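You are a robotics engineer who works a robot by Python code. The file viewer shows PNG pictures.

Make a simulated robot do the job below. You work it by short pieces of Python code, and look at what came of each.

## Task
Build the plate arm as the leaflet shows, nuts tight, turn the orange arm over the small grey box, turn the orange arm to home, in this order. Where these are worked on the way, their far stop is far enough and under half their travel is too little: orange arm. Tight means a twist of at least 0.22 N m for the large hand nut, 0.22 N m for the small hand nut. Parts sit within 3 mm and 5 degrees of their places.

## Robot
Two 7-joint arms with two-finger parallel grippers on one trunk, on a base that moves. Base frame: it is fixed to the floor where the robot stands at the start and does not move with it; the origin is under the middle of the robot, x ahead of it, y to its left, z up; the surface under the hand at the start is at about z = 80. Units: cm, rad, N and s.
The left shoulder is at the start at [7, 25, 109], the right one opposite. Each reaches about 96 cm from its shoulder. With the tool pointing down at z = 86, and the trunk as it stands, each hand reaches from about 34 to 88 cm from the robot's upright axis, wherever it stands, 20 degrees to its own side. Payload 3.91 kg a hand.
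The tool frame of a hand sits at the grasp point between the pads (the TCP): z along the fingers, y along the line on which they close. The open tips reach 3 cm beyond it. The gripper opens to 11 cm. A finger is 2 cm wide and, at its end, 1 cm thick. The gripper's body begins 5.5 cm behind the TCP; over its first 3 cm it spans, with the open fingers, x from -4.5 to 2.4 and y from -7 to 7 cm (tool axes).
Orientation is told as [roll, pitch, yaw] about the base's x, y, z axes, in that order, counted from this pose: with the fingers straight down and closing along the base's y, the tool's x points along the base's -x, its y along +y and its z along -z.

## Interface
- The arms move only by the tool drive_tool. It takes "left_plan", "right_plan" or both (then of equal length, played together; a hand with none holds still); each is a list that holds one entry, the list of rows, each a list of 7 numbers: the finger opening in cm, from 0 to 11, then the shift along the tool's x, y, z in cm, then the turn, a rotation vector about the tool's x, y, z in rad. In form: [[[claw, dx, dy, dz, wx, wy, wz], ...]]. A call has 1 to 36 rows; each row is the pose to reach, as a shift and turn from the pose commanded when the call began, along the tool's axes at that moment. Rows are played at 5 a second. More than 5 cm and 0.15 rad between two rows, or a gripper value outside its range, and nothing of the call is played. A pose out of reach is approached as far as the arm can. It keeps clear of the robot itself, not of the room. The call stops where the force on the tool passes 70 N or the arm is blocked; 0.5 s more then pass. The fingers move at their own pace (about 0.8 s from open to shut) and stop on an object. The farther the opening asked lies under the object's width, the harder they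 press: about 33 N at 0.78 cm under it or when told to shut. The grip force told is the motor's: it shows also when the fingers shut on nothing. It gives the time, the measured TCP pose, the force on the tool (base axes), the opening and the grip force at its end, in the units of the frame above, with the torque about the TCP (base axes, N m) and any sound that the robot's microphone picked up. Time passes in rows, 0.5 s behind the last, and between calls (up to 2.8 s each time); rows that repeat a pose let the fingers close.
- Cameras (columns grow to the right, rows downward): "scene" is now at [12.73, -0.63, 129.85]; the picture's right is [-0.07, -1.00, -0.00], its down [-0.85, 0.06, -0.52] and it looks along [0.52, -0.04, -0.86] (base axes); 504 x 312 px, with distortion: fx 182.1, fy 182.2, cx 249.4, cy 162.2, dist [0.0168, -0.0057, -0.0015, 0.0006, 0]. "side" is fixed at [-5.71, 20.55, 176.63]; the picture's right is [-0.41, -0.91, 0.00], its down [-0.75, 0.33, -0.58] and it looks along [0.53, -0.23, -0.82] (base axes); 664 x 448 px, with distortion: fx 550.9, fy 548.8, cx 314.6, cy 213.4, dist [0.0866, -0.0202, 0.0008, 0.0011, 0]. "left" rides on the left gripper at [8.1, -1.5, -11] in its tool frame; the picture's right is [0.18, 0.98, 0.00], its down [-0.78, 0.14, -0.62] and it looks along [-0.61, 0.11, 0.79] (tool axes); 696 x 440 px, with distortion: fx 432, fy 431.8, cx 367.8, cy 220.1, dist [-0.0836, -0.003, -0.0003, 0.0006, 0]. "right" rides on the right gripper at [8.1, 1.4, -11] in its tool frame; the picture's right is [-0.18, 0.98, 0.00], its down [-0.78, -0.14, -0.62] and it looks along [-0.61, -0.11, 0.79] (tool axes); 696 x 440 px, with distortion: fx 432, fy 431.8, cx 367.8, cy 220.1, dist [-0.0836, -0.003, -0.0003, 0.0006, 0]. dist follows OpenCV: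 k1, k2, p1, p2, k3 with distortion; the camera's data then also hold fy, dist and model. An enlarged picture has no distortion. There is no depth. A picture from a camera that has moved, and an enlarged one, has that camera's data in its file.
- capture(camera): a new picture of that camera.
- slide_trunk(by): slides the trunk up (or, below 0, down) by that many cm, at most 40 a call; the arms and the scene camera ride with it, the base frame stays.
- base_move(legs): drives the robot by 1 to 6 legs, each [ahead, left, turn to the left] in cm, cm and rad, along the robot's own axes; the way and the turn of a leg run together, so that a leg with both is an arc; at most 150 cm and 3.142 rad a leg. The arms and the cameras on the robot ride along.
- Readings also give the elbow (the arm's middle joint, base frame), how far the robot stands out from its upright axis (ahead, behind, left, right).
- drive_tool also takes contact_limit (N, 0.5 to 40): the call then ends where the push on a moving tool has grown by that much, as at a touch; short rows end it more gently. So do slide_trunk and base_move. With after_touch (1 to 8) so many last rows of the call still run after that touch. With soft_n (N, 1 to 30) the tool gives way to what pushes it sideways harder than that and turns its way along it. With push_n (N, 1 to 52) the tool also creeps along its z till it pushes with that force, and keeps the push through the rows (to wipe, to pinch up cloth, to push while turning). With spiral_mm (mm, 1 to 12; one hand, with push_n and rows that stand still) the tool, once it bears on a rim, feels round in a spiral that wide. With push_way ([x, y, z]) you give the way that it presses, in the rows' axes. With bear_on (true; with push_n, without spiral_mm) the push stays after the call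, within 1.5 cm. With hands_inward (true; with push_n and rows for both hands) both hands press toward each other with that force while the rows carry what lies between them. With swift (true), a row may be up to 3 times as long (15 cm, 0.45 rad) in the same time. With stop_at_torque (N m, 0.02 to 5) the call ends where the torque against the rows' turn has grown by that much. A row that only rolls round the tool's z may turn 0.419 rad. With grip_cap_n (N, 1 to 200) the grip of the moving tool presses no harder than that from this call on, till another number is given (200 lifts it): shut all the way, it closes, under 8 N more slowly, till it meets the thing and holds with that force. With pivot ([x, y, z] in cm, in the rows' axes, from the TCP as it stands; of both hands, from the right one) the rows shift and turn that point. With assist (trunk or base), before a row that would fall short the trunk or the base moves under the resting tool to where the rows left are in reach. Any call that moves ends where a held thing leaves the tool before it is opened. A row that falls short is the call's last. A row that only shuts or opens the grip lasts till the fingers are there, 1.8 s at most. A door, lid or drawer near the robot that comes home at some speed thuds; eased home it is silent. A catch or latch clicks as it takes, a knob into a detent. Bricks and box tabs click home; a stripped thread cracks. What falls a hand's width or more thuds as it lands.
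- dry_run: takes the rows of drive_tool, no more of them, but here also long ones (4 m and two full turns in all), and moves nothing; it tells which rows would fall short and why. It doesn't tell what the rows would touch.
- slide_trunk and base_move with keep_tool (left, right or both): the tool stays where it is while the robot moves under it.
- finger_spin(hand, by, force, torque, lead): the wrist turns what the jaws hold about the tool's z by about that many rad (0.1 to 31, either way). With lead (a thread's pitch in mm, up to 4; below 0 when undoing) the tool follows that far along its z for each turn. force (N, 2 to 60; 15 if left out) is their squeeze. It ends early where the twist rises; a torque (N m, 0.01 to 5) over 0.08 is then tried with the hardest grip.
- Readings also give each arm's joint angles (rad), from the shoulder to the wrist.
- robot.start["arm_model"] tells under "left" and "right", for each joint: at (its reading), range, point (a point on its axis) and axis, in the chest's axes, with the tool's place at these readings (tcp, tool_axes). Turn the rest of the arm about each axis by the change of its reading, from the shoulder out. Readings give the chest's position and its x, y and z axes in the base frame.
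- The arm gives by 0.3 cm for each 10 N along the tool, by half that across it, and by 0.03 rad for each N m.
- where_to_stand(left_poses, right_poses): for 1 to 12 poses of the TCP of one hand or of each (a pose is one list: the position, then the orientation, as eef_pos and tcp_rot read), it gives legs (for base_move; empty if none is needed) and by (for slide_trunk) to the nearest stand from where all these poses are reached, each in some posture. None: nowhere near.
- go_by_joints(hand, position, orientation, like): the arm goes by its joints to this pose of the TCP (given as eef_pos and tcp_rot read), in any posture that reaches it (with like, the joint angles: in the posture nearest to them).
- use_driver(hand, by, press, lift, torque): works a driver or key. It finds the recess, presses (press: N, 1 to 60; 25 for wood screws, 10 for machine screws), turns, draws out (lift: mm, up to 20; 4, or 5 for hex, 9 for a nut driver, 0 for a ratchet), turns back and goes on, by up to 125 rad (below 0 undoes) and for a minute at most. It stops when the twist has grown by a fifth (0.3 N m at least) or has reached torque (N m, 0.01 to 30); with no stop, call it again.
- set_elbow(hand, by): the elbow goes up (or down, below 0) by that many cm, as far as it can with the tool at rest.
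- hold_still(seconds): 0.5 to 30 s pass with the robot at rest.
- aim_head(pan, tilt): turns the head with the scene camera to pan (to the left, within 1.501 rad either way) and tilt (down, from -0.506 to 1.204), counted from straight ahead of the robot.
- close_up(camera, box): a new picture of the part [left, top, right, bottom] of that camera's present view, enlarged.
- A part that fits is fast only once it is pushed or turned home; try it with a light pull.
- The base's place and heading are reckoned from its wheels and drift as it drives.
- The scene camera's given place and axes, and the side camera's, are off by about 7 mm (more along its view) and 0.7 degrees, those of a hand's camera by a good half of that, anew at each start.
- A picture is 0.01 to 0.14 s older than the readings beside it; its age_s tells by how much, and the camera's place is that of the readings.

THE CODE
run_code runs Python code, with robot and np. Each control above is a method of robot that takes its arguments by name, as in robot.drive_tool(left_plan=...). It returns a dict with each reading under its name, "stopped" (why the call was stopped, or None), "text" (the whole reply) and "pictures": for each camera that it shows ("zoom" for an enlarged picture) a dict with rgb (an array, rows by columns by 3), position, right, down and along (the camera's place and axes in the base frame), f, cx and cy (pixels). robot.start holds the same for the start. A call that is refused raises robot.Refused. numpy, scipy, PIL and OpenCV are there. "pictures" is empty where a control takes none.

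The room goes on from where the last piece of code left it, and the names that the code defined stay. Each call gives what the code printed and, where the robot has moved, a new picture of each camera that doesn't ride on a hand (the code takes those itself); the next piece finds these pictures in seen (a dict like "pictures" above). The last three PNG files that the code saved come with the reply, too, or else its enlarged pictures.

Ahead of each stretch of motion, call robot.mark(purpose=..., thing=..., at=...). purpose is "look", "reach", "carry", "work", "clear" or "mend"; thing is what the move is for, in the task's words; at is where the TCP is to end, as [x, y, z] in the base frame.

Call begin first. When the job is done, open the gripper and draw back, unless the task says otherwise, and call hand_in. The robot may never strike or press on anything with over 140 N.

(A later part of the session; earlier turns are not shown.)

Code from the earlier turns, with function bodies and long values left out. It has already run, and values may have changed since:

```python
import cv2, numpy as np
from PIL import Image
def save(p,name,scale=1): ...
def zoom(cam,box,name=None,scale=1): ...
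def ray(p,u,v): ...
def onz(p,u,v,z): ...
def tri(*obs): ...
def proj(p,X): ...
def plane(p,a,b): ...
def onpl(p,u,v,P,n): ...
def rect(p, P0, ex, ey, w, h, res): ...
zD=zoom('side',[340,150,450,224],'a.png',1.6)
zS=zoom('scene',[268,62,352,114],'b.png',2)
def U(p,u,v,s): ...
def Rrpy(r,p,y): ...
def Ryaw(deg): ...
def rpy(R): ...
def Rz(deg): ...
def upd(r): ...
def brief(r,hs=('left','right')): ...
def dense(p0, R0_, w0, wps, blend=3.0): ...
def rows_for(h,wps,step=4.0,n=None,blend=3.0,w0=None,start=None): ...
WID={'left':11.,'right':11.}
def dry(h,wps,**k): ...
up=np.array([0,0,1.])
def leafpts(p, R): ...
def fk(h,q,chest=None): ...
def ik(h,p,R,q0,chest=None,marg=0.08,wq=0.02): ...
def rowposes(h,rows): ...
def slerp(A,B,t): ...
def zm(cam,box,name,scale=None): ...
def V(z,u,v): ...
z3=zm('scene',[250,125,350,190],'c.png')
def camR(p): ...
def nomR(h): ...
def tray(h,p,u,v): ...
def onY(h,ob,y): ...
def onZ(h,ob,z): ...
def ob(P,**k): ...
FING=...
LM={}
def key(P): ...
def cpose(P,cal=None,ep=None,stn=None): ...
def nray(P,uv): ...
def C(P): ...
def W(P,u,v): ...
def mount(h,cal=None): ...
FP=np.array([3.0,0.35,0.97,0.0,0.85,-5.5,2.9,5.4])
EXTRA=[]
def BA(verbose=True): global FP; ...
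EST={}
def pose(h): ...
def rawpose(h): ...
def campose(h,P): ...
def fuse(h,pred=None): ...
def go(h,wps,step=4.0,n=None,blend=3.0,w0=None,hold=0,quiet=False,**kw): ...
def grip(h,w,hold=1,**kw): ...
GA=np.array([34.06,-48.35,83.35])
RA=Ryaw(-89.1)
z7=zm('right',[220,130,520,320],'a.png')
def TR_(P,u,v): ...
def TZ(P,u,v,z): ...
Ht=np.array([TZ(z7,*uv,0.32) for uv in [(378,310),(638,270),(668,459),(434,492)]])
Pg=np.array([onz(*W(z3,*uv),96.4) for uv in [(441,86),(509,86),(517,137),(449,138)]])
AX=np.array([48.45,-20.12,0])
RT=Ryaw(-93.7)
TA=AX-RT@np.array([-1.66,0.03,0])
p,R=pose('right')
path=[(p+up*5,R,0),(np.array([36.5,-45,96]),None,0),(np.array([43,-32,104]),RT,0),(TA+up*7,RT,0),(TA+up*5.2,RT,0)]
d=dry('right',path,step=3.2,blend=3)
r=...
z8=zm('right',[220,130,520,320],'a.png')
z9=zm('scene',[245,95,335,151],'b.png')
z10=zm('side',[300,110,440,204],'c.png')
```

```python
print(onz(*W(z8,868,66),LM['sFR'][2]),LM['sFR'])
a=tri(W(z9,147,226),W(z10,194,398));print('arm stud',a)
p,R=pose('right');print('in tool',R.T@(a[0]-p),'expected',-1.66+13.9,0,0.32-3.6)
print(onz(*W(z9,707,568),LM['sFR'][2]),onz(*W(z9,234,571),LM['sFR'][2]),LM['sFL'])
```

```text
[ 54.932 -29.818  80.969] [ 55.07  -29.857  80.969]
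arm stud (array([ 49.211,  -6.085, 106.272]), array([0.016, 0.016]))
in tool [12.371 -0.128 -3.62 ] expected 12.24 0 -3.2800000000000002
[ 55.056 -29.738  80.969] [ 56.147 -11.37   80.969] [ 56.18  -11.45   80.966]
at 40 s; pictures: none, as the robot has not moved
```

```python
T=TA+np.array([0.05,0,-0.25])
r=go('right',[(T+up*3.3,RT,0),(T,RT,0)],n=13,contact_limit=7,blend=1)
z8=zm('right',[220,130,520,320],'a.png')
z9=zm('scene',[245,100,335,156],'b.png')
```

```text
t 43.0 stopped: stopped in row 13 (right hand): the force on the tool changed by as much as was asked; the commanded pose now lies on the row's line, as far along as the tool got
right pos [48.56, -18.38, 97.38] rpy deg [ -0.1   0.2 -93.9] F [-2.7, 1.2, -2.7] T [-0.15, 0.05, -0.04] w 5.4 gf 33.4 elbow [33.6, -51.15, 125.31] q [1.632, 0.766, -1.854, 1.979, -1.628, 1.328, -0.29]
  > right joints allow a turn about the tool's z of: [3.316, -2.618]
  > stopped in row 13 (right hand): the force on the tool changed by as much as was asked; the commanded pose now lies on the row's line, as far along as the tool got
  target [ 48.577 -18.462  97.15 ] cam [ 48.428 -18.352  97.466] est [ 48.494 -18.366  97.423]
at 43 s; pictures: scene, side, a.png, b.png
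```

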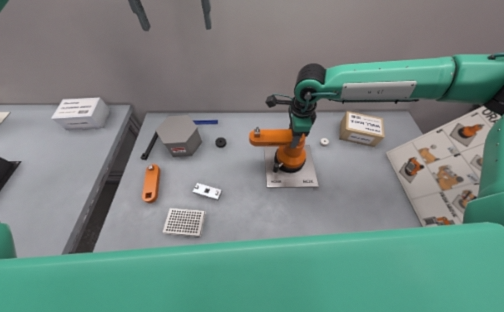

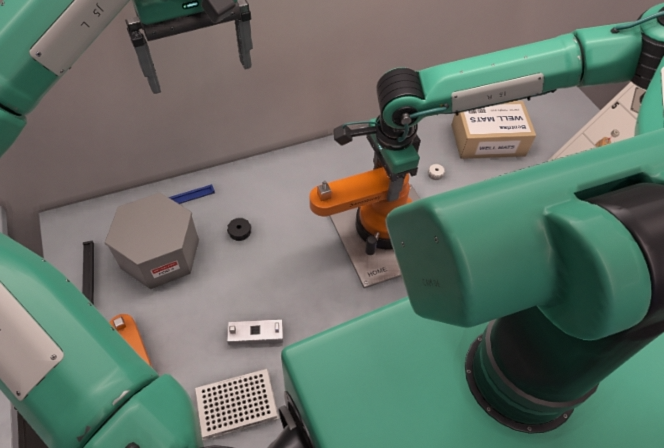

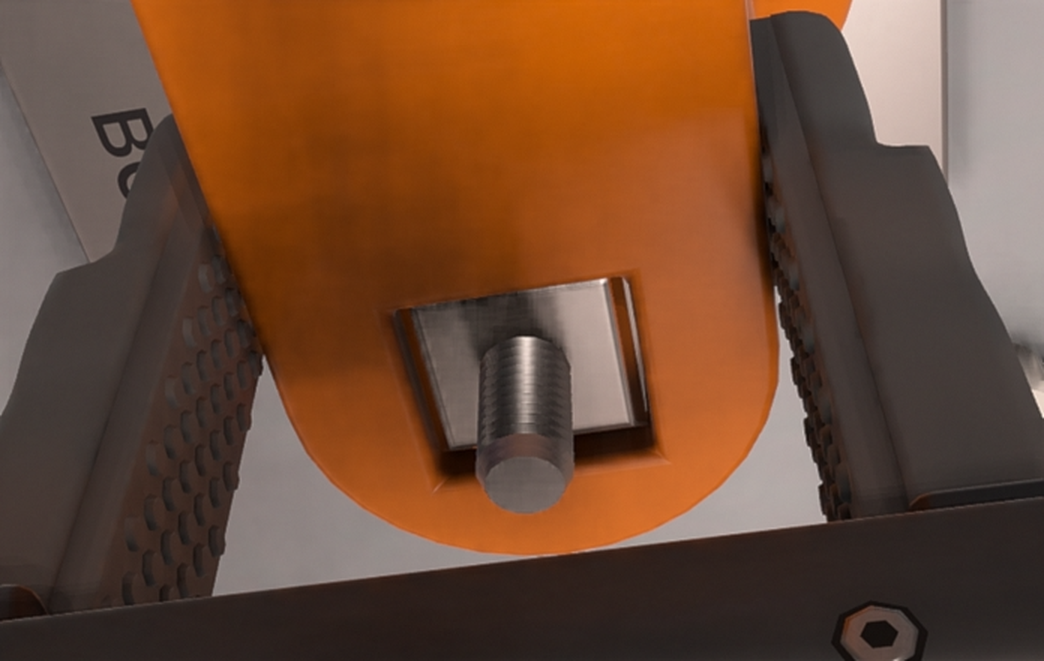

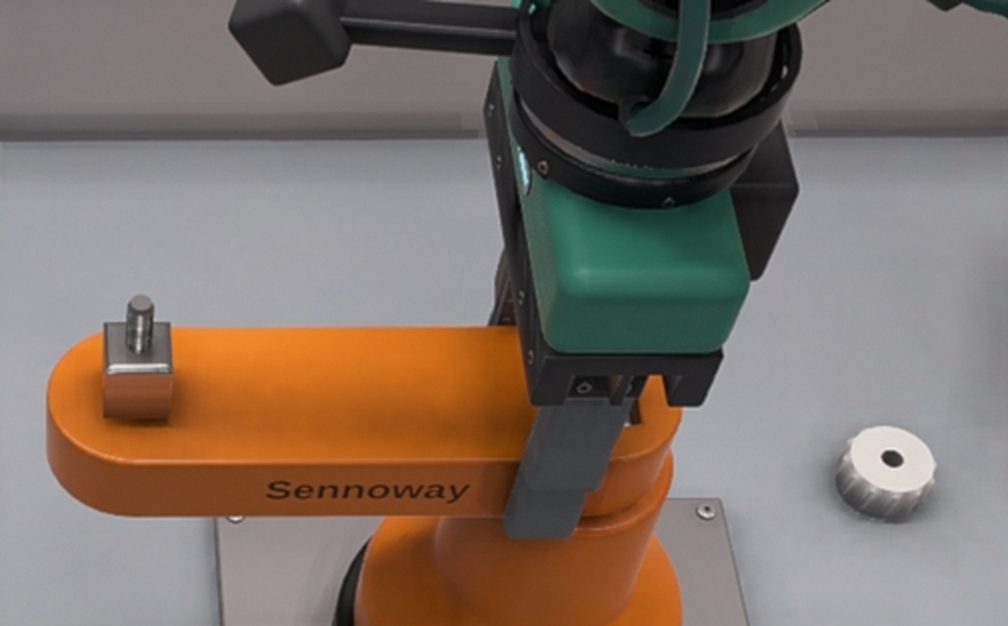

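```python
robot.mark(purpose='work',thing='long orange arm part',at=list(TA.round(1)))
r=upd(robot.drive_tool(right_plan=[[[0,0,0,0,0,0,0]]*4],push_n=12));brief(r,('right',));fuse('right')
z8=zm('right',[220,130,520,320],'a.png')
zn=zm('scene',[195,120,255,157],'b.png')
zn2=zm('side',[205,205,275,252],'c.png')
```

```text
t 44.0 stopped: None
right pos [48.41, -18.33, 97.19] rpy deg [  0.3   0.  -93.9] F [-5.3, -0.2, 8.9] T [-0.38, -0.05, -0.06] w 5.4 gf 32.3 elbow [33.99, -51.26, 125.53] q [1.628, 0.764, -1.855, 1.977, -1.637, 1.326, -0.288]
  > left_mean force: [0.31, 0.27, -0.15]
  > right_mean force: [-4.54, 0.63, 5.29]
  > right joints allow a turn about the tool's z of: [3.316, -2.618]
at 44 s; pictures: scene, side, a.png, b.png, c.png
```

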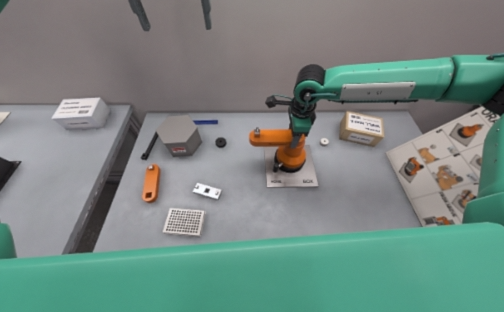

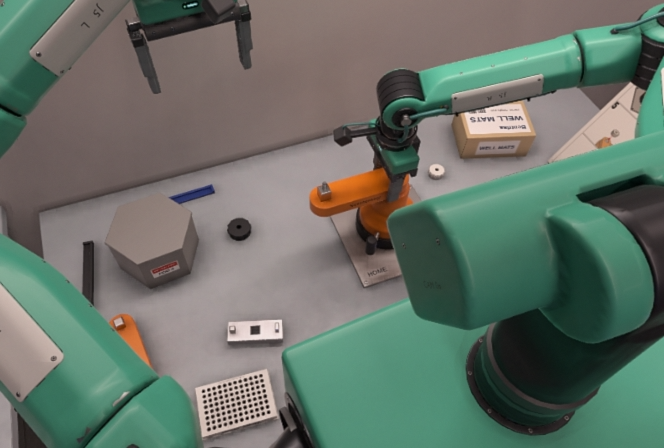

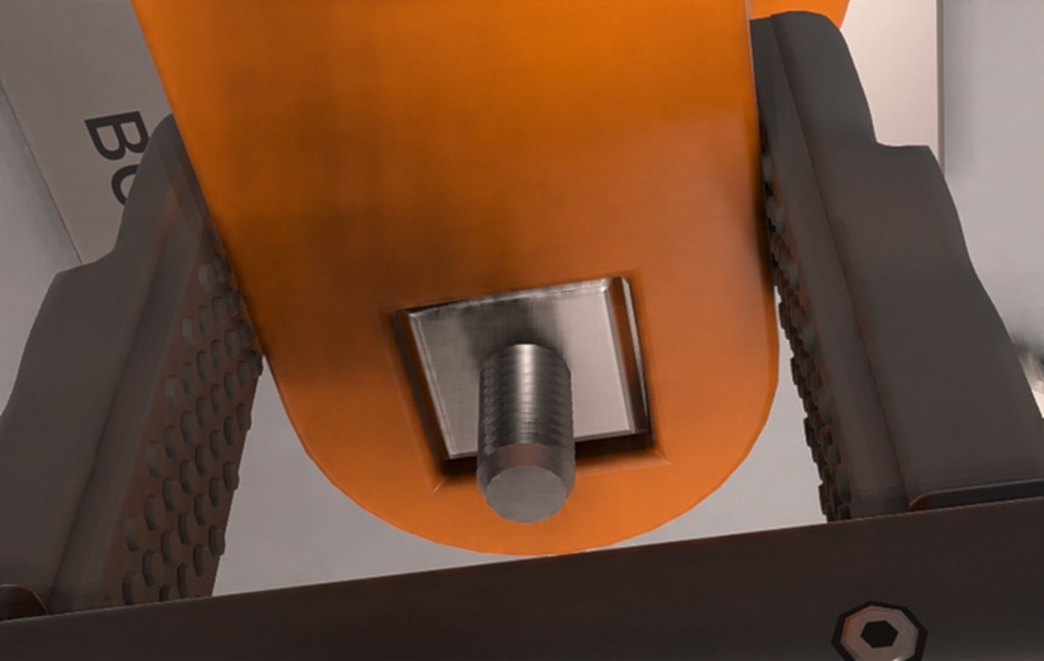

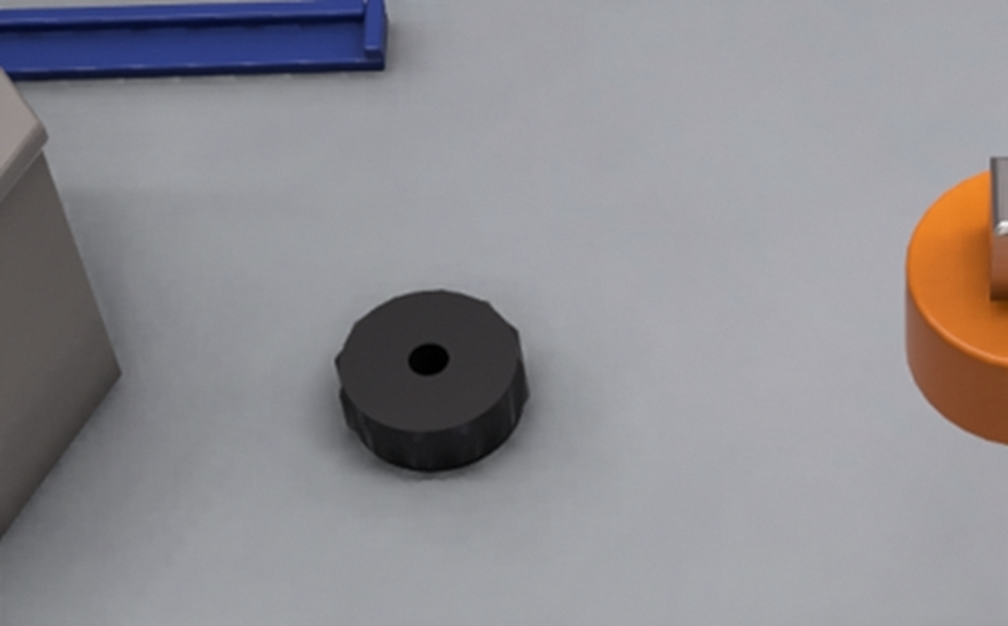

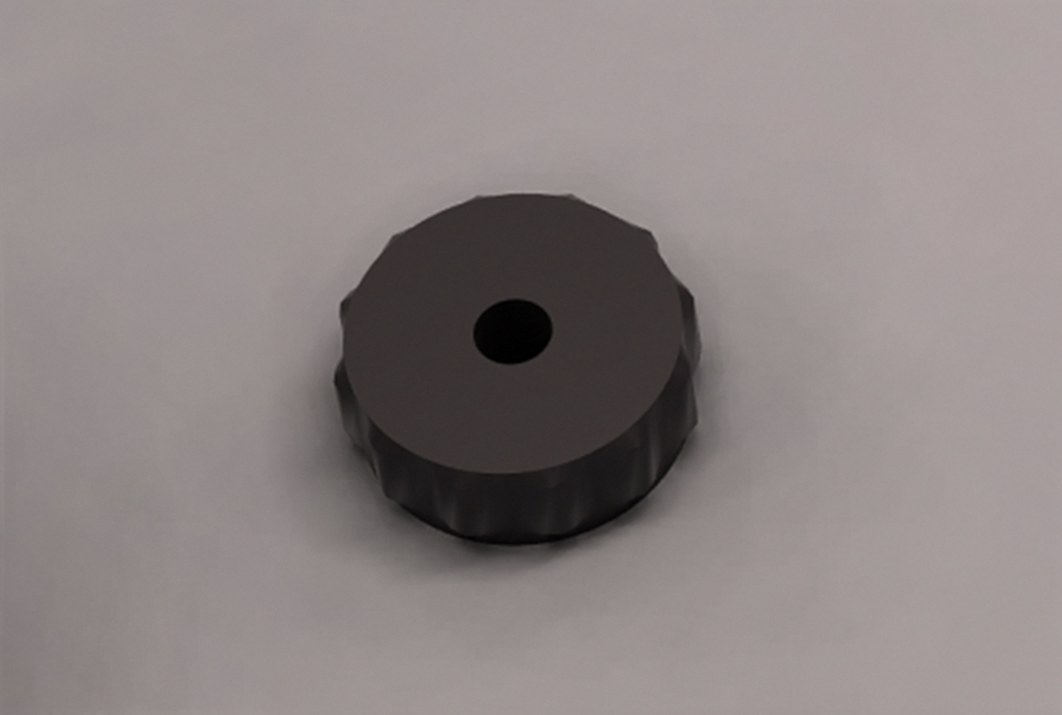

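```python
def go2(wl,wr,n=None,step=4.0,blend=3.0,quiet=False,**kw):
    if n is None: n=max(len(rows_for('left',wl,step,None,blend)),len(rows_for('right',wr,step,None,blend)))
    rl=rows_for('left',wl,step,n,blend);rr=rows_for('right',wr,step,n,blend)
    d=robot.dry_run(left_plan=[rl],right_plan=[rr])
    if 'every row' not in d['text']: print('NOT RUN',d['text']);return None
    pl=rowposes('left',rl)[-1];pr=rowposes('right',rr)[-1]
    r=upd(robot.drive_tool(left_plan=[rl],right_plan=[rr],**kw));WID['left']=rl[-1][0];WID['right']=rr[-1][0]
    fuse('left',pl if r['stopped'] is None else None);fuse('right',pr if r['stopped'] is None else None)
    if not quiet: brief(r);print(EST['left'][0],EST['right'][0])
    return r
ob(z8,stud=(527,492))
BN=tri(W(zn,428,359),W(zn2,513,331));print(BN,LM['bnut'])
print('dia',np.linalg.norm(onz(*W(zn2,334,380),81.4)-onz(*W(zn2,694,296),81.4)),'hole',np.linalg.norm(onz(*W(zn2,473,333),81.7)-onz(*W(zn2,553,329),81.7)))
zt=zm('right',[320,215,420,290],'c.png')
robot.mark(purpose='clear',thing='long orange arm part',at=[52,-40,108])
r=grip('right',8,hold=0,quiet=True)
p,R=pose('right');fuse('left')
GN=np.array([BN[0][0],BN[0][1],83.05]);RN=Ryaw(80)
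robot.mark(purpose='reach',thing='large hand nut',at=list(GN.round(1)))
r=go2([(np.array([57,9,112]),Ryaw(50),9),(GN+up*12,RN,7.5),(GN+up*5.5,RN,7)],[(p+up*7.5,R,8),(np.array([50,-30,108]),None,7),(np.array([52,-42,106]),Ryaw(-80),6)])
z11=zm('left',[230,60,510,237],'a.png')
z12=zm('scene',[245,110,335,166],'b.png')
```

```text
(array([59.383,  8.117, 81.884]), array([0.014, 0.014])) [59.551  8.083 81.663]
dia 4.9857876512495825 hole 1.0813692522756684
t 50.3 stopped: None
left pos [59.34, 8.18, 88.54] rpy deg [-0.1 -0.1 80.2] F [0.1, -0.3, -0.5] T [-0.02, 0.0, 0.01] w 7.03 gf 0.1 elbow [40.54, 38.64, 118.54] q [1.424, 0.401, -1.789, 1.461, -1.684, 1.283, -0.651]
right pos [52.08, -42.18, 105.38] rpy deg [ -0.1   0.2 -79.9] F [0.1, 0.0, 0.2] T [-0.01, 0.01, -0.02] w 6.02 gf 0.0 elbow [20.06, -61.47, 126.84] q [1.737, 1.187, -1.77, 1.798, -1.52, 1.51, -1.143]
  > left joints allow a turn about the tool's z of: [2.269, -3.665]
  > right joints allow a turn about the tool's z of: [4.014, -1.745]
[59.345  8.159 88.556] [ 52.055 -42.151 105.376]
at 50 s; pictures: scene, side, c.png, a.png, b.png
```

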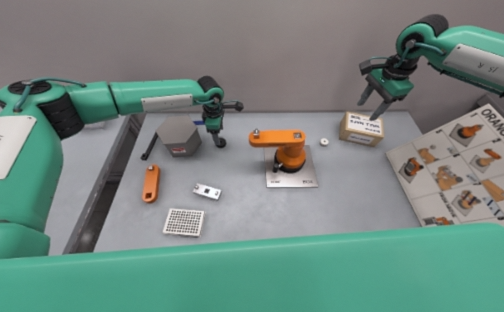

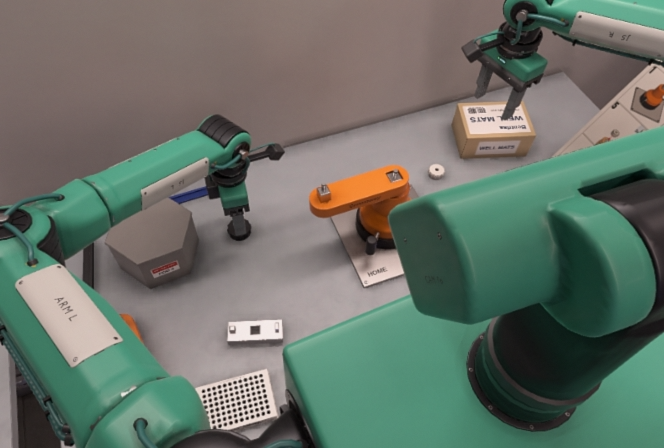

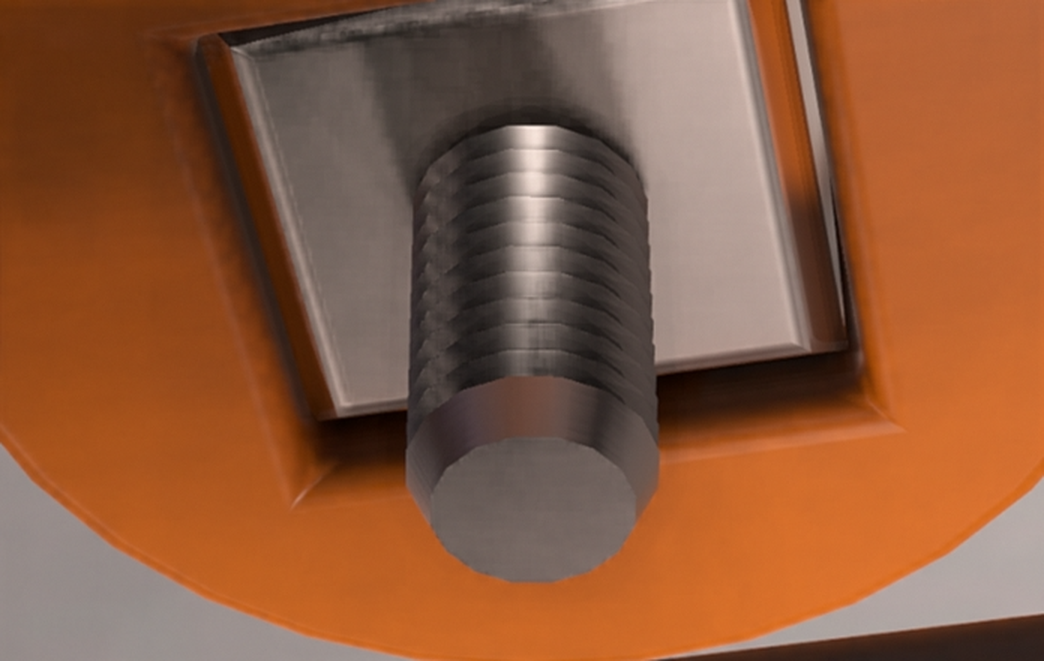

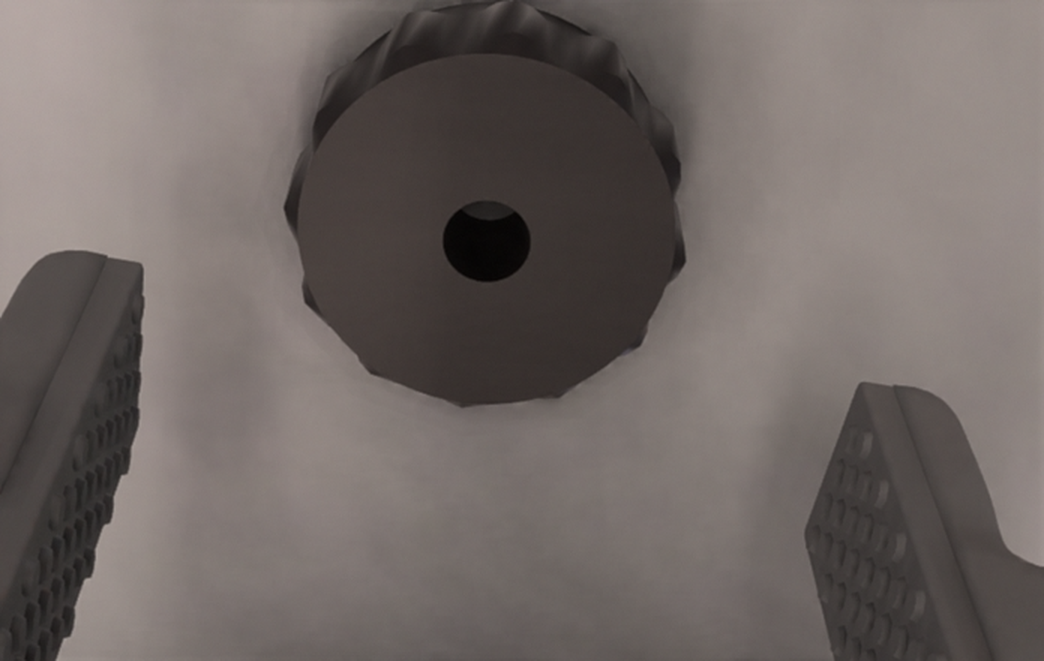

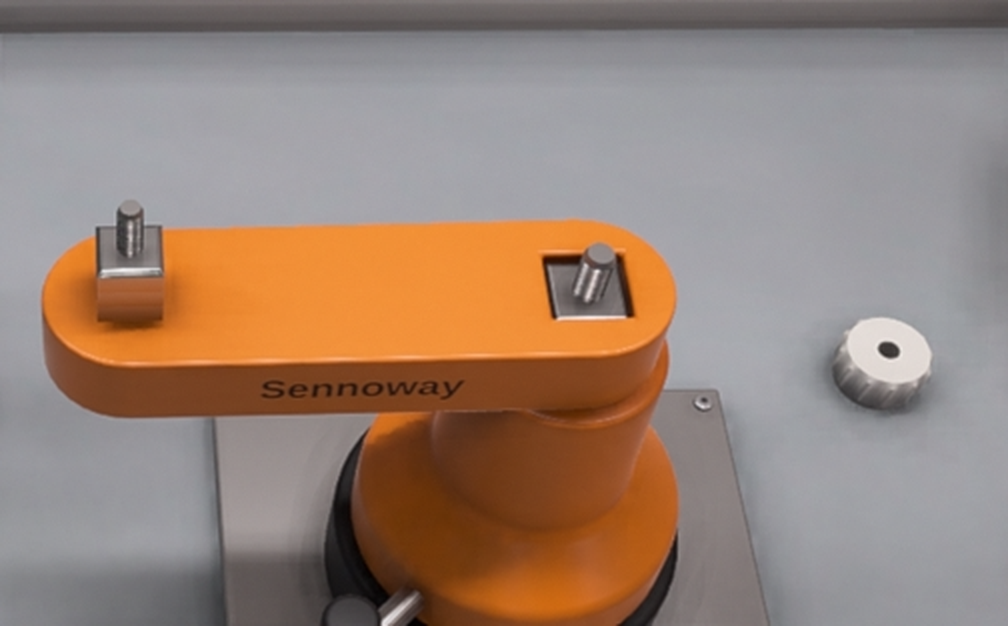

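```python
ob(z11,bnut=(487,241));ob(zn,bnut=(428,359));ob(zn2,bnut=(513,331));ob(z12,stud=(600,254),wnut=(889,350),sFR=(702,403))
FING+= [('left',z11,7.03,-1,dict(notch=(106,256),front=(143,263))),('left',z11,7.03,1,dict(notch=(892,385),front=(861,381),back=(804,535)))]
EXTRA.append(lambda lm:(lm['h_mm'][2]-(85.44+0.29-FP[0]))/0.15)
BA()
for n in('stud','bnut','wnut','sFR','h_mm'): print(n,LM[n])
print(onz(*W(z11,487,241),LM['bnut'][2]),TZ(z11,487,241,pose('left')[0][2]-LM['bnut'][2]))
```

```text
cost 51.61294271083396 326 fp [ 2.713  0.358  0.959  0.004  2.278 -6.54   2.496  4.549] ep [-0.05  -0.076  0.   ] [-0.118 -0.081  0.   ]
left [ 0.201 -0.172  0.063] [-0.156  0.002 -0.11 ]
right [ 0.189 -0.147 -0.531] [-0.194 -0.039 -0.249]
scene [-0.152 -0.629  0.277] [-0.13   0.309 -0.138]
side [-0.268 -0.04   1.014] [ 0.407  0.338 -0.264]
big []
stud [ 48.388 -20.063  98.5  ]
bnut [59.391  8.17  82.005]
wnut [ 56.369 -37.185  81.993]
sFR [ 55.064 -29.783  81.004]
h_mm [ 37.207 -50.864  82.988]
[59.393  8.182 82.005] [-0.043 -0.118  6.551]
at 50 s; pictures: none, as the robot has not moved
```

```python
GN=np.array([59.39,8.18,83.05])
r=go('left',[(GN,RN,6.6)],n=11,contact_limit=6)
if r['stopped'] is None: r=grip('left',0)
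z13=zm('left',[250,120,490,272],'a.png')
```

```text
t 53.3 stopped: None
left pos [59.25, 8.29, 83.33] rpy deg [ 0.1  0.  79.8] F [-0.5, 0.7, 0.6] T [0.01, -0.02, -0.02] w 6.69 gf 0.0 elbow [40.33, 37.7, 115.59] q [1.347, 0.372, -1.813, 1.388, -1.73, 1.216, -0.677]
  > left joints allow a turn about the tool's z of: [2.269, -3.665]
  target [59.39  8.18 83.05] cam [59.112  8.199 83.219] est [59.286  8.212 83.162]
t 54.3 stopped: None
left pos [59.27, 8.24, 83.34] rpy deg [ 0.2 -0.1 79.8] F [0.0, 0.3, -0.5] T [0.02, -0.04, -0.01] w 4.6 gf 33.1 elbow [40.24, 37.67, 115.7] q [1.347, 0.37, -1.813, 1.382, -1.726, 1.22, -0.679]
  > left_mean force: [0.04, -0.13, 0.13]
  > right_mean force: [-0.24, 0.2, 0.16]
  > left joints allow a turn about the tool's z of: [2.269, -3.665]
  target [59.286  8.212 83.162] cam [59.329  8.19  83.045] est [59.293  8.214 83.177]
at 54 s; pictures: scene, side, a.png
```

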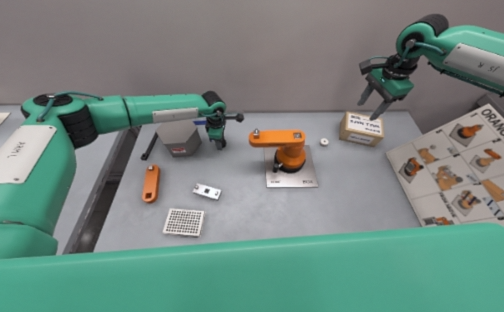

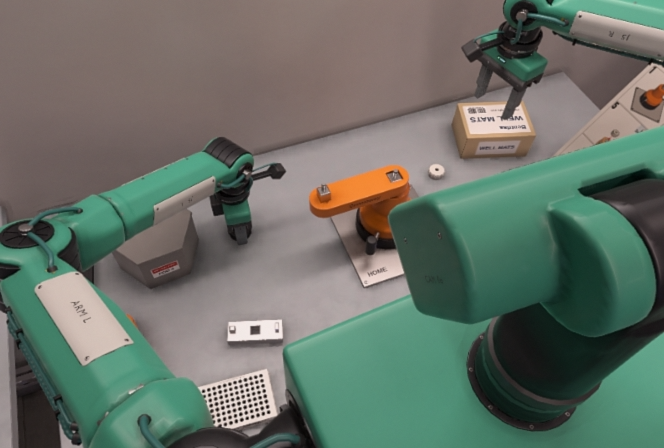

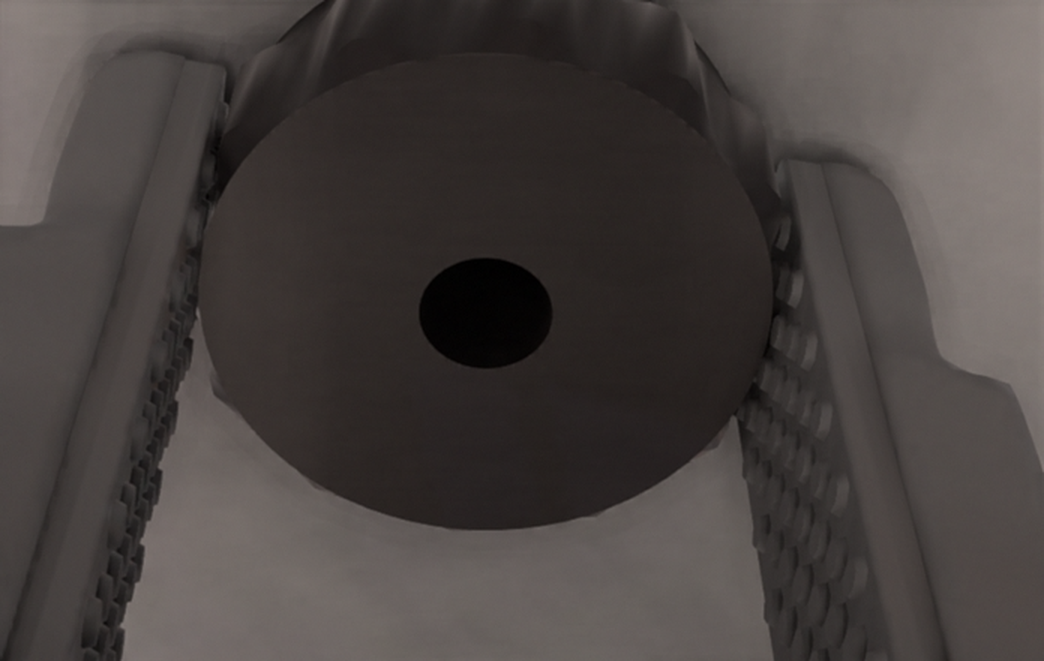

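```python
def circ(P,uvs,z):
    X=np.array([TZ(P,*uv,z) for uv in uvs])[:,:2];A=np.c_[2*X,np.ones(len(X))];s=np.linalg.lstsq(A,(X**2).sum(1),rcond=None)[0]
    return s[:2],2*np.sqrt(s[2]+s[0]**2+s[1]**2)
for z_ in(1.0,1.2,1.4): print(z_,circ(z13,[(198,300),(774,285),(487,53),(487,530)],z_),circ(z13,[(419,312),(553,313),(486,258),(486,368)],z_))
print(circ(z11,[(298,225),(676,225),(487,53),(487,405)],6.55),circ(z11,[(443,241),(531,241),(487,201),(487,282)],6.55))
ST1=LM['stud'].copy()
robot.mark(purpose='carry',thing='large hand nut',at=[48.4,-20.1,101.5])
p,R=pose('left');RN2=Ryaw(70)
path=[(p+up*9,R,0),(np.array([57,3,107]),None,0),(np.array([ST1[0],ST1[1]+3,108.5]),RN2,0),(np.array([ST1[0],ST1[1],106.5]),RN2,0)]
d=dry('left',path,step=3.5)
if 'every row' in d['text']: r=go('left',path,step=3.5)
z14=zm('left',[200,30,540,280],'a.png')
```

```text
1.0 (array([ 0.095, -0.016]), np.float64(4.473204157976041)) (array([ 0.094, -0.017]), np.float64(1.0424199985620404))
1.2 (array([-0.04 ,  0.005]), np.float64(4.547794138677327)) (array([-0.041,  0.004]), np.float64(1.0598021892310565))
1.4 (array([-0.176,  0.026]), np.float64(4.622384119378611)) (array([-0.177,  0.025]), np.float64(1.0771843799000729))
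(array([-0.056, -0.114]), np.float64(4.538772545585656)) (array([-0.058, -0.115]), np.float64(1.0546219057541746))
17 rows: every row is in reach
t 58.2 stopped: None
left pos [48.27, -20.01, 106.59] rpy deg [-0.1  0.  70.1] F [-0.3, -0.5, 0.0] T [-0.02, 0.02, 0.02] w 4.6 gf 32.7 elbow [42.51, 16.96, 127.75] q [1.658, -0.154, -1.639, 1.335, -1.473, 1.508, -0.435]
  > left joints allow a turn about the tool's z of: [2.443, -3.491]
  target [ 48.388 -20.063 106.5  ] cam [ 48.338 -20.043 106.579] est [ 48.346 -20.045 106.542]
at 58 s; pictures: scene, side, a.png
```

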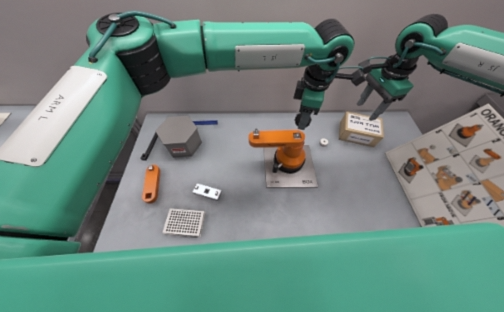

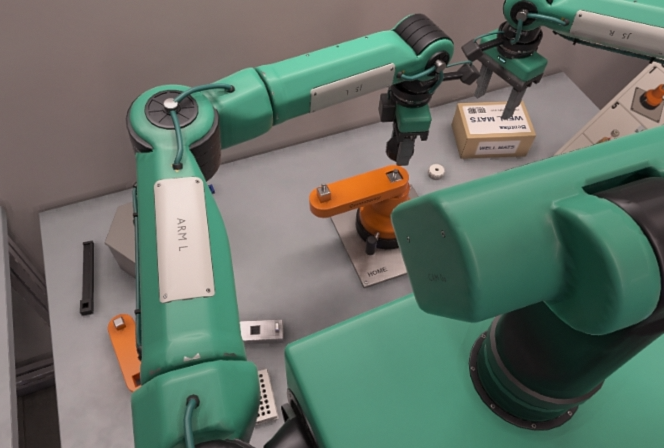

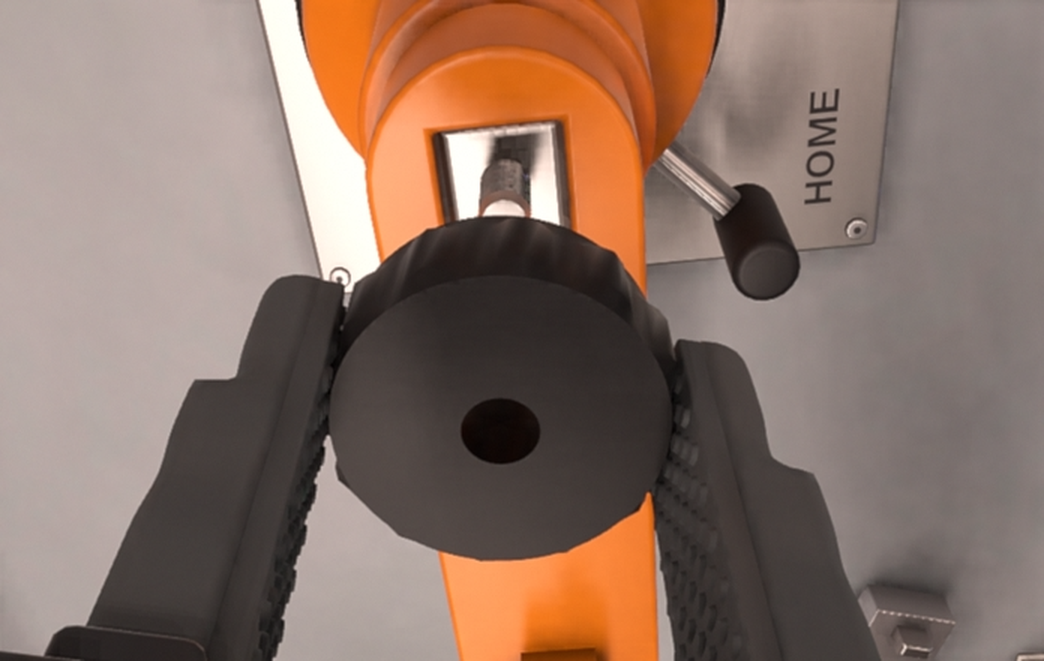

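```python
z15=zm('left',[305,55,425,131],'a.png')
print(onz(*W(z14,855,229),LM['sNL'][2]),LM['sNL'],onz(*W(z14,340,277),LM['sFL'][2]),LM['sFL'])
def draw(P,pts,name,col=(0,255,0),closed=False):
    s=P['s'];im=np.array(Image.fromarray(np.array(P['rgb']).astype(np.uint8)).resize((int(P['rgb'].shape[1]*s),int(P['rgb'].shape[0]*s)),Image.LANCZOS))
    for poly in pts:
        uv=(proj(C(P),poly)+.5)*s-.5
        if len(uv)==1: cv2.circle(im,tuple(int(round(x)) for x in uv[0]),3,col,-1)
        else: cv2.polylines(im,[np.round(uv*16).astype(np.int32)],True,col,1,cv2.LINE_AA,4)
    Image.fromarray(im).save(name)
def ring(c,r,n=40): t=np.linspace(0,2*np.pi,n);return np.array(c)+r*np.c_[np.cos(t),np.sin(t),0*t]
print(circ(zt,[(430,510),(637,510),(535,437),(535,583)],pose('right')[0][2]*0+97.25-98.5))
draw(z15,[ring(ST1,0.39),ring(ST1-up*0.25,0.5)],'a.png')
```

```text
[ 37.836 -10.09   81.005] [ 37.88  -10.209  81.005] [ 56.117 -11.256  81.002] [ 56.187 -11.369  81.002]
(array([-1.667, -0.002]), np.float64(0.7835374866813252))
at 58 s; pictures: a.png
```

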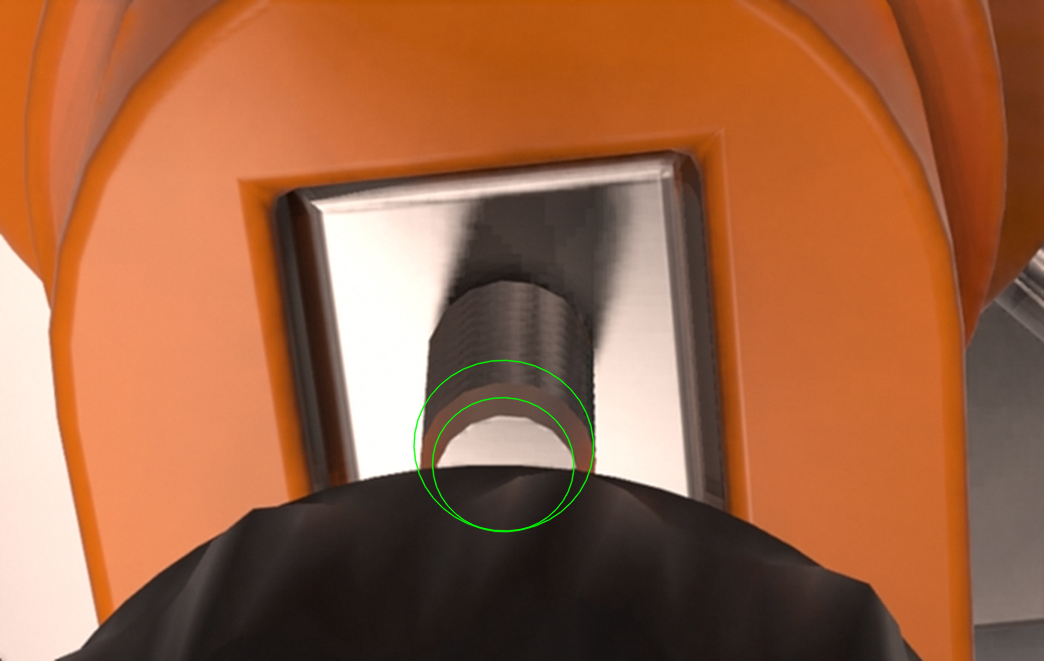

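```python
p,R=pose('left');st=TZ(z15,507,484,p[2]-98.48);print(st)
dl=R@(st-np.array([-0.04,0.005,0]));dl[2]=0;print(dl)
TN=p+dl;TN[2]=98.5+3.15   # nut's bottom at the stud's top
pr,Rr=pose('right')
r=go2([(TN+up*0.8,RN2,0)],[(pr+np.array([1,-6,0]),Rr,6)],n=5)
r=go('left',[(TN-up*0.8,RN2,0)],n=8,contact_limit=3)
z16=zm('left',[250,120,490,272],'a.png')
z17=zm('scene',[265,108,335,152],'b.png')
```

```text
[-0.105 -0.     8.062]
[0.033 0.055 0.   ]
t 59.6 stopped: None
left pos [48.18, -19.94, 102.48] rpy deg [-0.1  0.  70.1] F [-0.1, 0.2, 0.4] T [-0.01, 0.0, -0.01] w 4.6 gf 32.6 elbow [42.58, 16.88, 125.47] q [1.604, -0.155, -1.684, 1.337, -1.515, 1.461, -0.431]
right pos [53.04, -48.11, 105.61] rpy deg [ -0.1   0.2 -79.9] F [-0.3, -0.1, 0.7] T [-0.02, 0.0, -0.02] w 6.02 gf 0.0 elbow [18.76, -61.99, 127.01] q [1.751, 1.23, -1.789, 1.688, -1.517, 1.515, -1.299]
  > left joints allow a turn about the tool's z of: [2.443, -3.491]
  > right joints allow a turn about the tool's z of: [4.189, -1.571]
[ 48.336 -19.961 102.44 ] [ 53.051 -48.163 105.448]
t 61.5 stopped: None
left pos [48.45, -20.04, 100.9] rpy deg [-0.1  0.1 70.1] F [0.5, -1.5, -0.4] T [-0.09, 0.05, -0.01] w 4.6 gf 32.6 elbow [42.74, 16.68, 124.45] q [1.583, -0.157, -1.702, 1.326, -1.531, 1.44, -0.436]
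  > left joints allow a turn about the tool's z of: [2.443, -3.491]
  target [ 48.379 -19.989 100.85 ] cam [ 48.408 -20.007 100.74 ] est [ 48.404 -20.006 100.835]
at 61 s; pictures: scene, side, a.png, b.png
```

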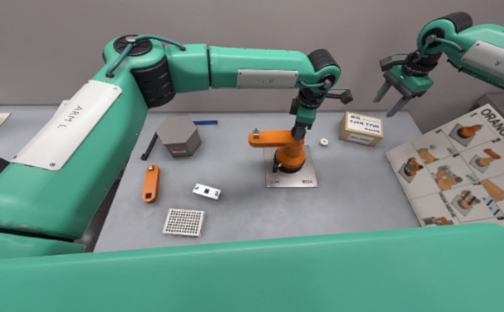

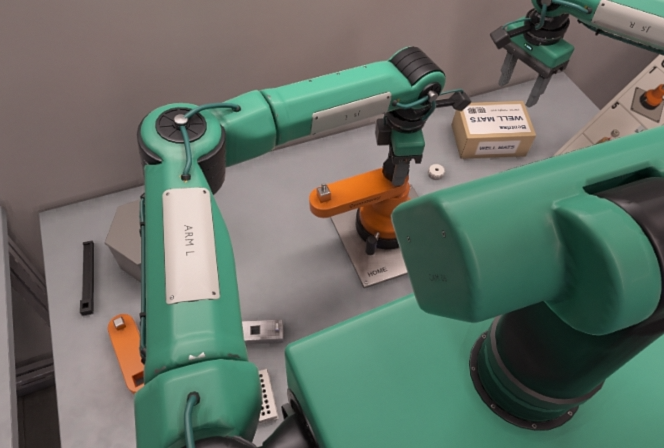

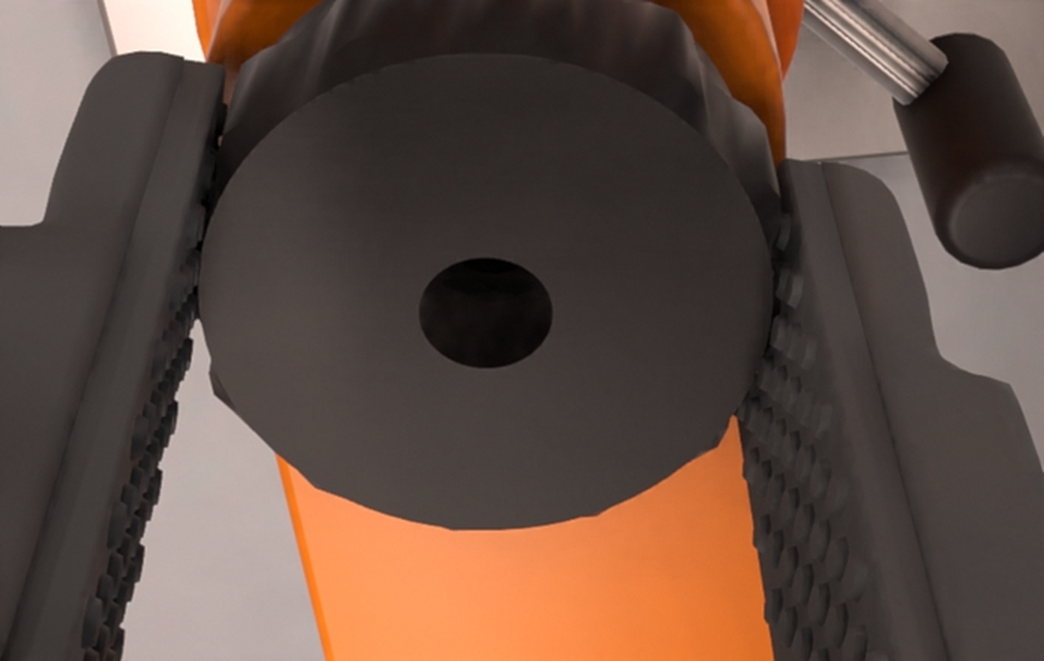

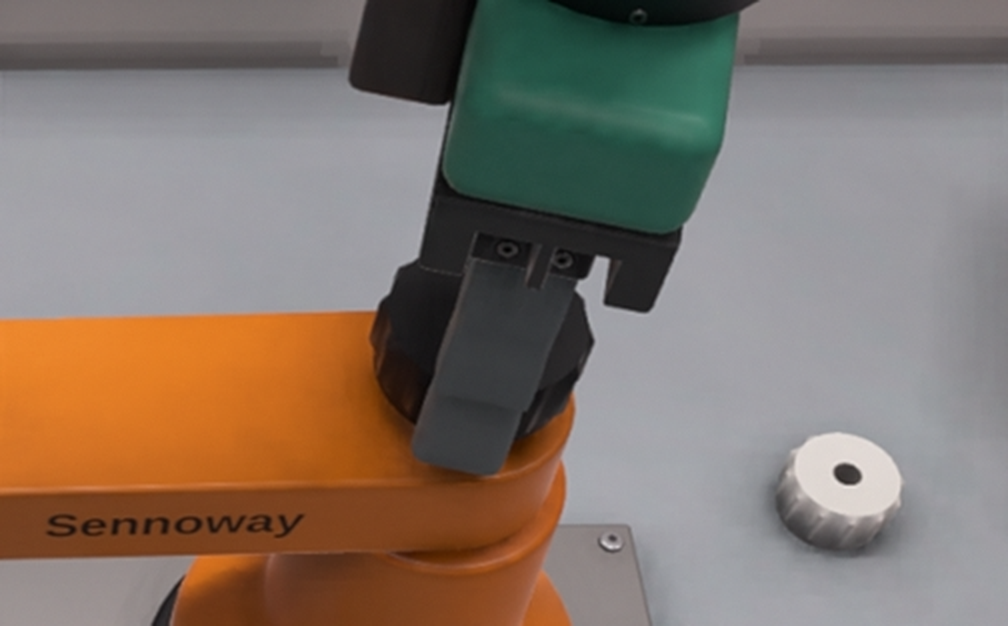

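```python
p,R=pose('left')
r=go('left',[(p+np.array([0,-0.02,-0.8]),RN2,0)],n=6,contact_limit=3)
z16=zm('left',[250,120,490,272],'a.png')
z17=zm('scene',[265,108,335,152],'b.png')
```

```text
t 62.8 stopped: stopped in row 4 (left hand): the force on the tool changed by as much as was asked; the commanded pose now lies on the row's line, as far along as the tool got
left pos [48.4, -20.09, 100.59] rpy deg [-0.1  0.1 70.1] F [-0.5, 0.0, 0.3] T [-0.01, 0.03, 0.01] w 4.6 gf 33.0 elbow [42.72, 16.56, 124.59] q [1.578, -0.161, -1.705, 1.325, -1.534, 1.438, -0.436]
  > left joints allow a turn about the tool's z of: [2.443, -3.491]
  > stopped in row 4 (left hand): the force on the tool changed by as much as was asked; the commanded pose now lies on the row's line, as far along as the tool got
  target [ 48.404 -20.026 100.035] cam [ 48.476 -19.983 100.532] est [ 48.438 -20.036 100.561]
at 63 s; pictures: scene, side, a.png, b.png
```

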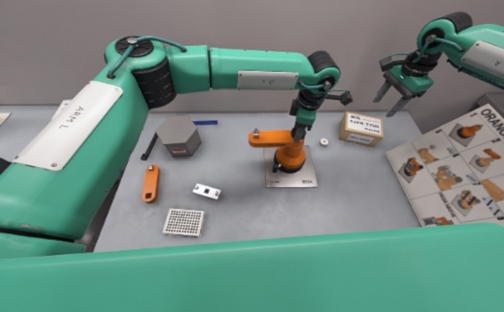

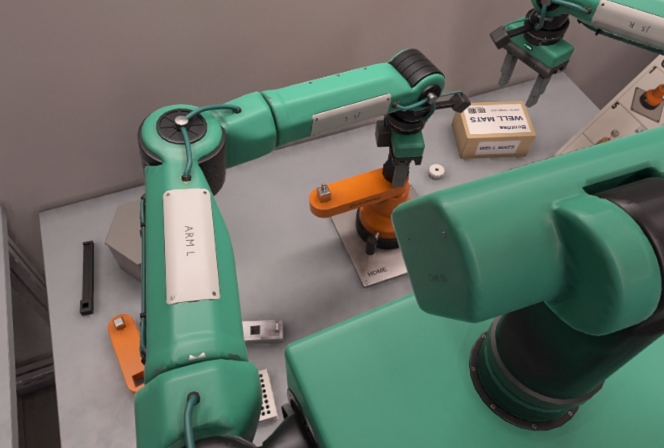

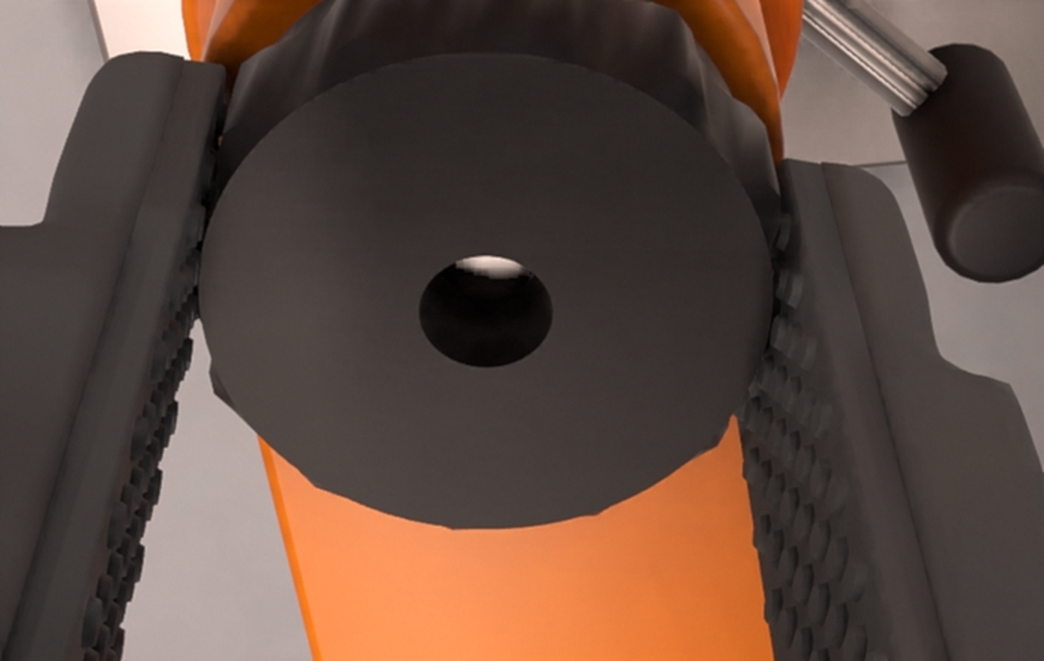

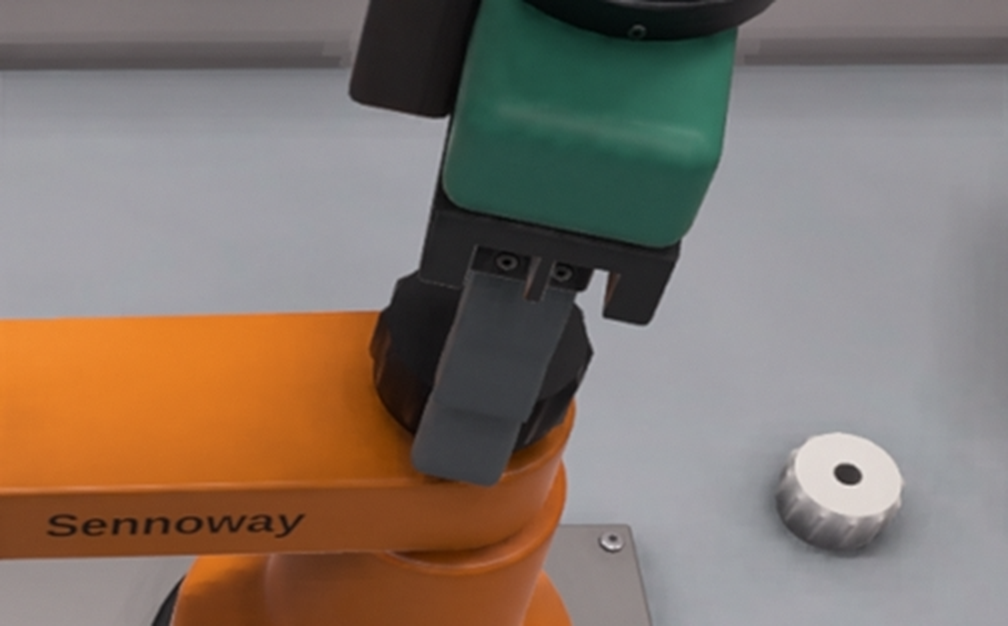

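```python
robot.mark(purpose='work',thing='large hand nut',at=[48.4,-20.0,100.2])
r=upd(robot.finger_spin(hand='left',by=25,force=15,torque=0.33,lead=1.5));brief(r,('left',));fuse('left');WID['left']=r['left_width']
z16=zm('left',[230,100,510,277],'a.png')
z17=zm('scene',[245,108,335,164],'b.png')
```

```text
t 123.5 stopped: None
left pos [48.24, -20.21, 100.1] rpy deg [  0.2  -0.3 -50.1] F [-0.5, 0.3, 0.5] T [-0.01, 0.0, 0.01] w 7.0 gf 0.0 elbow [42.41, 17.05, 123.65] q [1.552, -0.155, -1.688, 1.332, -1.569, 1.45, -2.525]
  > left_mean force: [0.52, -0.04, 0.04]
  > right_mean force: [0.03, 0.02, -0.26]
  > fingers rolled: 17.802
  > strokes: 7
at 124 s; pictures: scene, side, a.png, b.png
```

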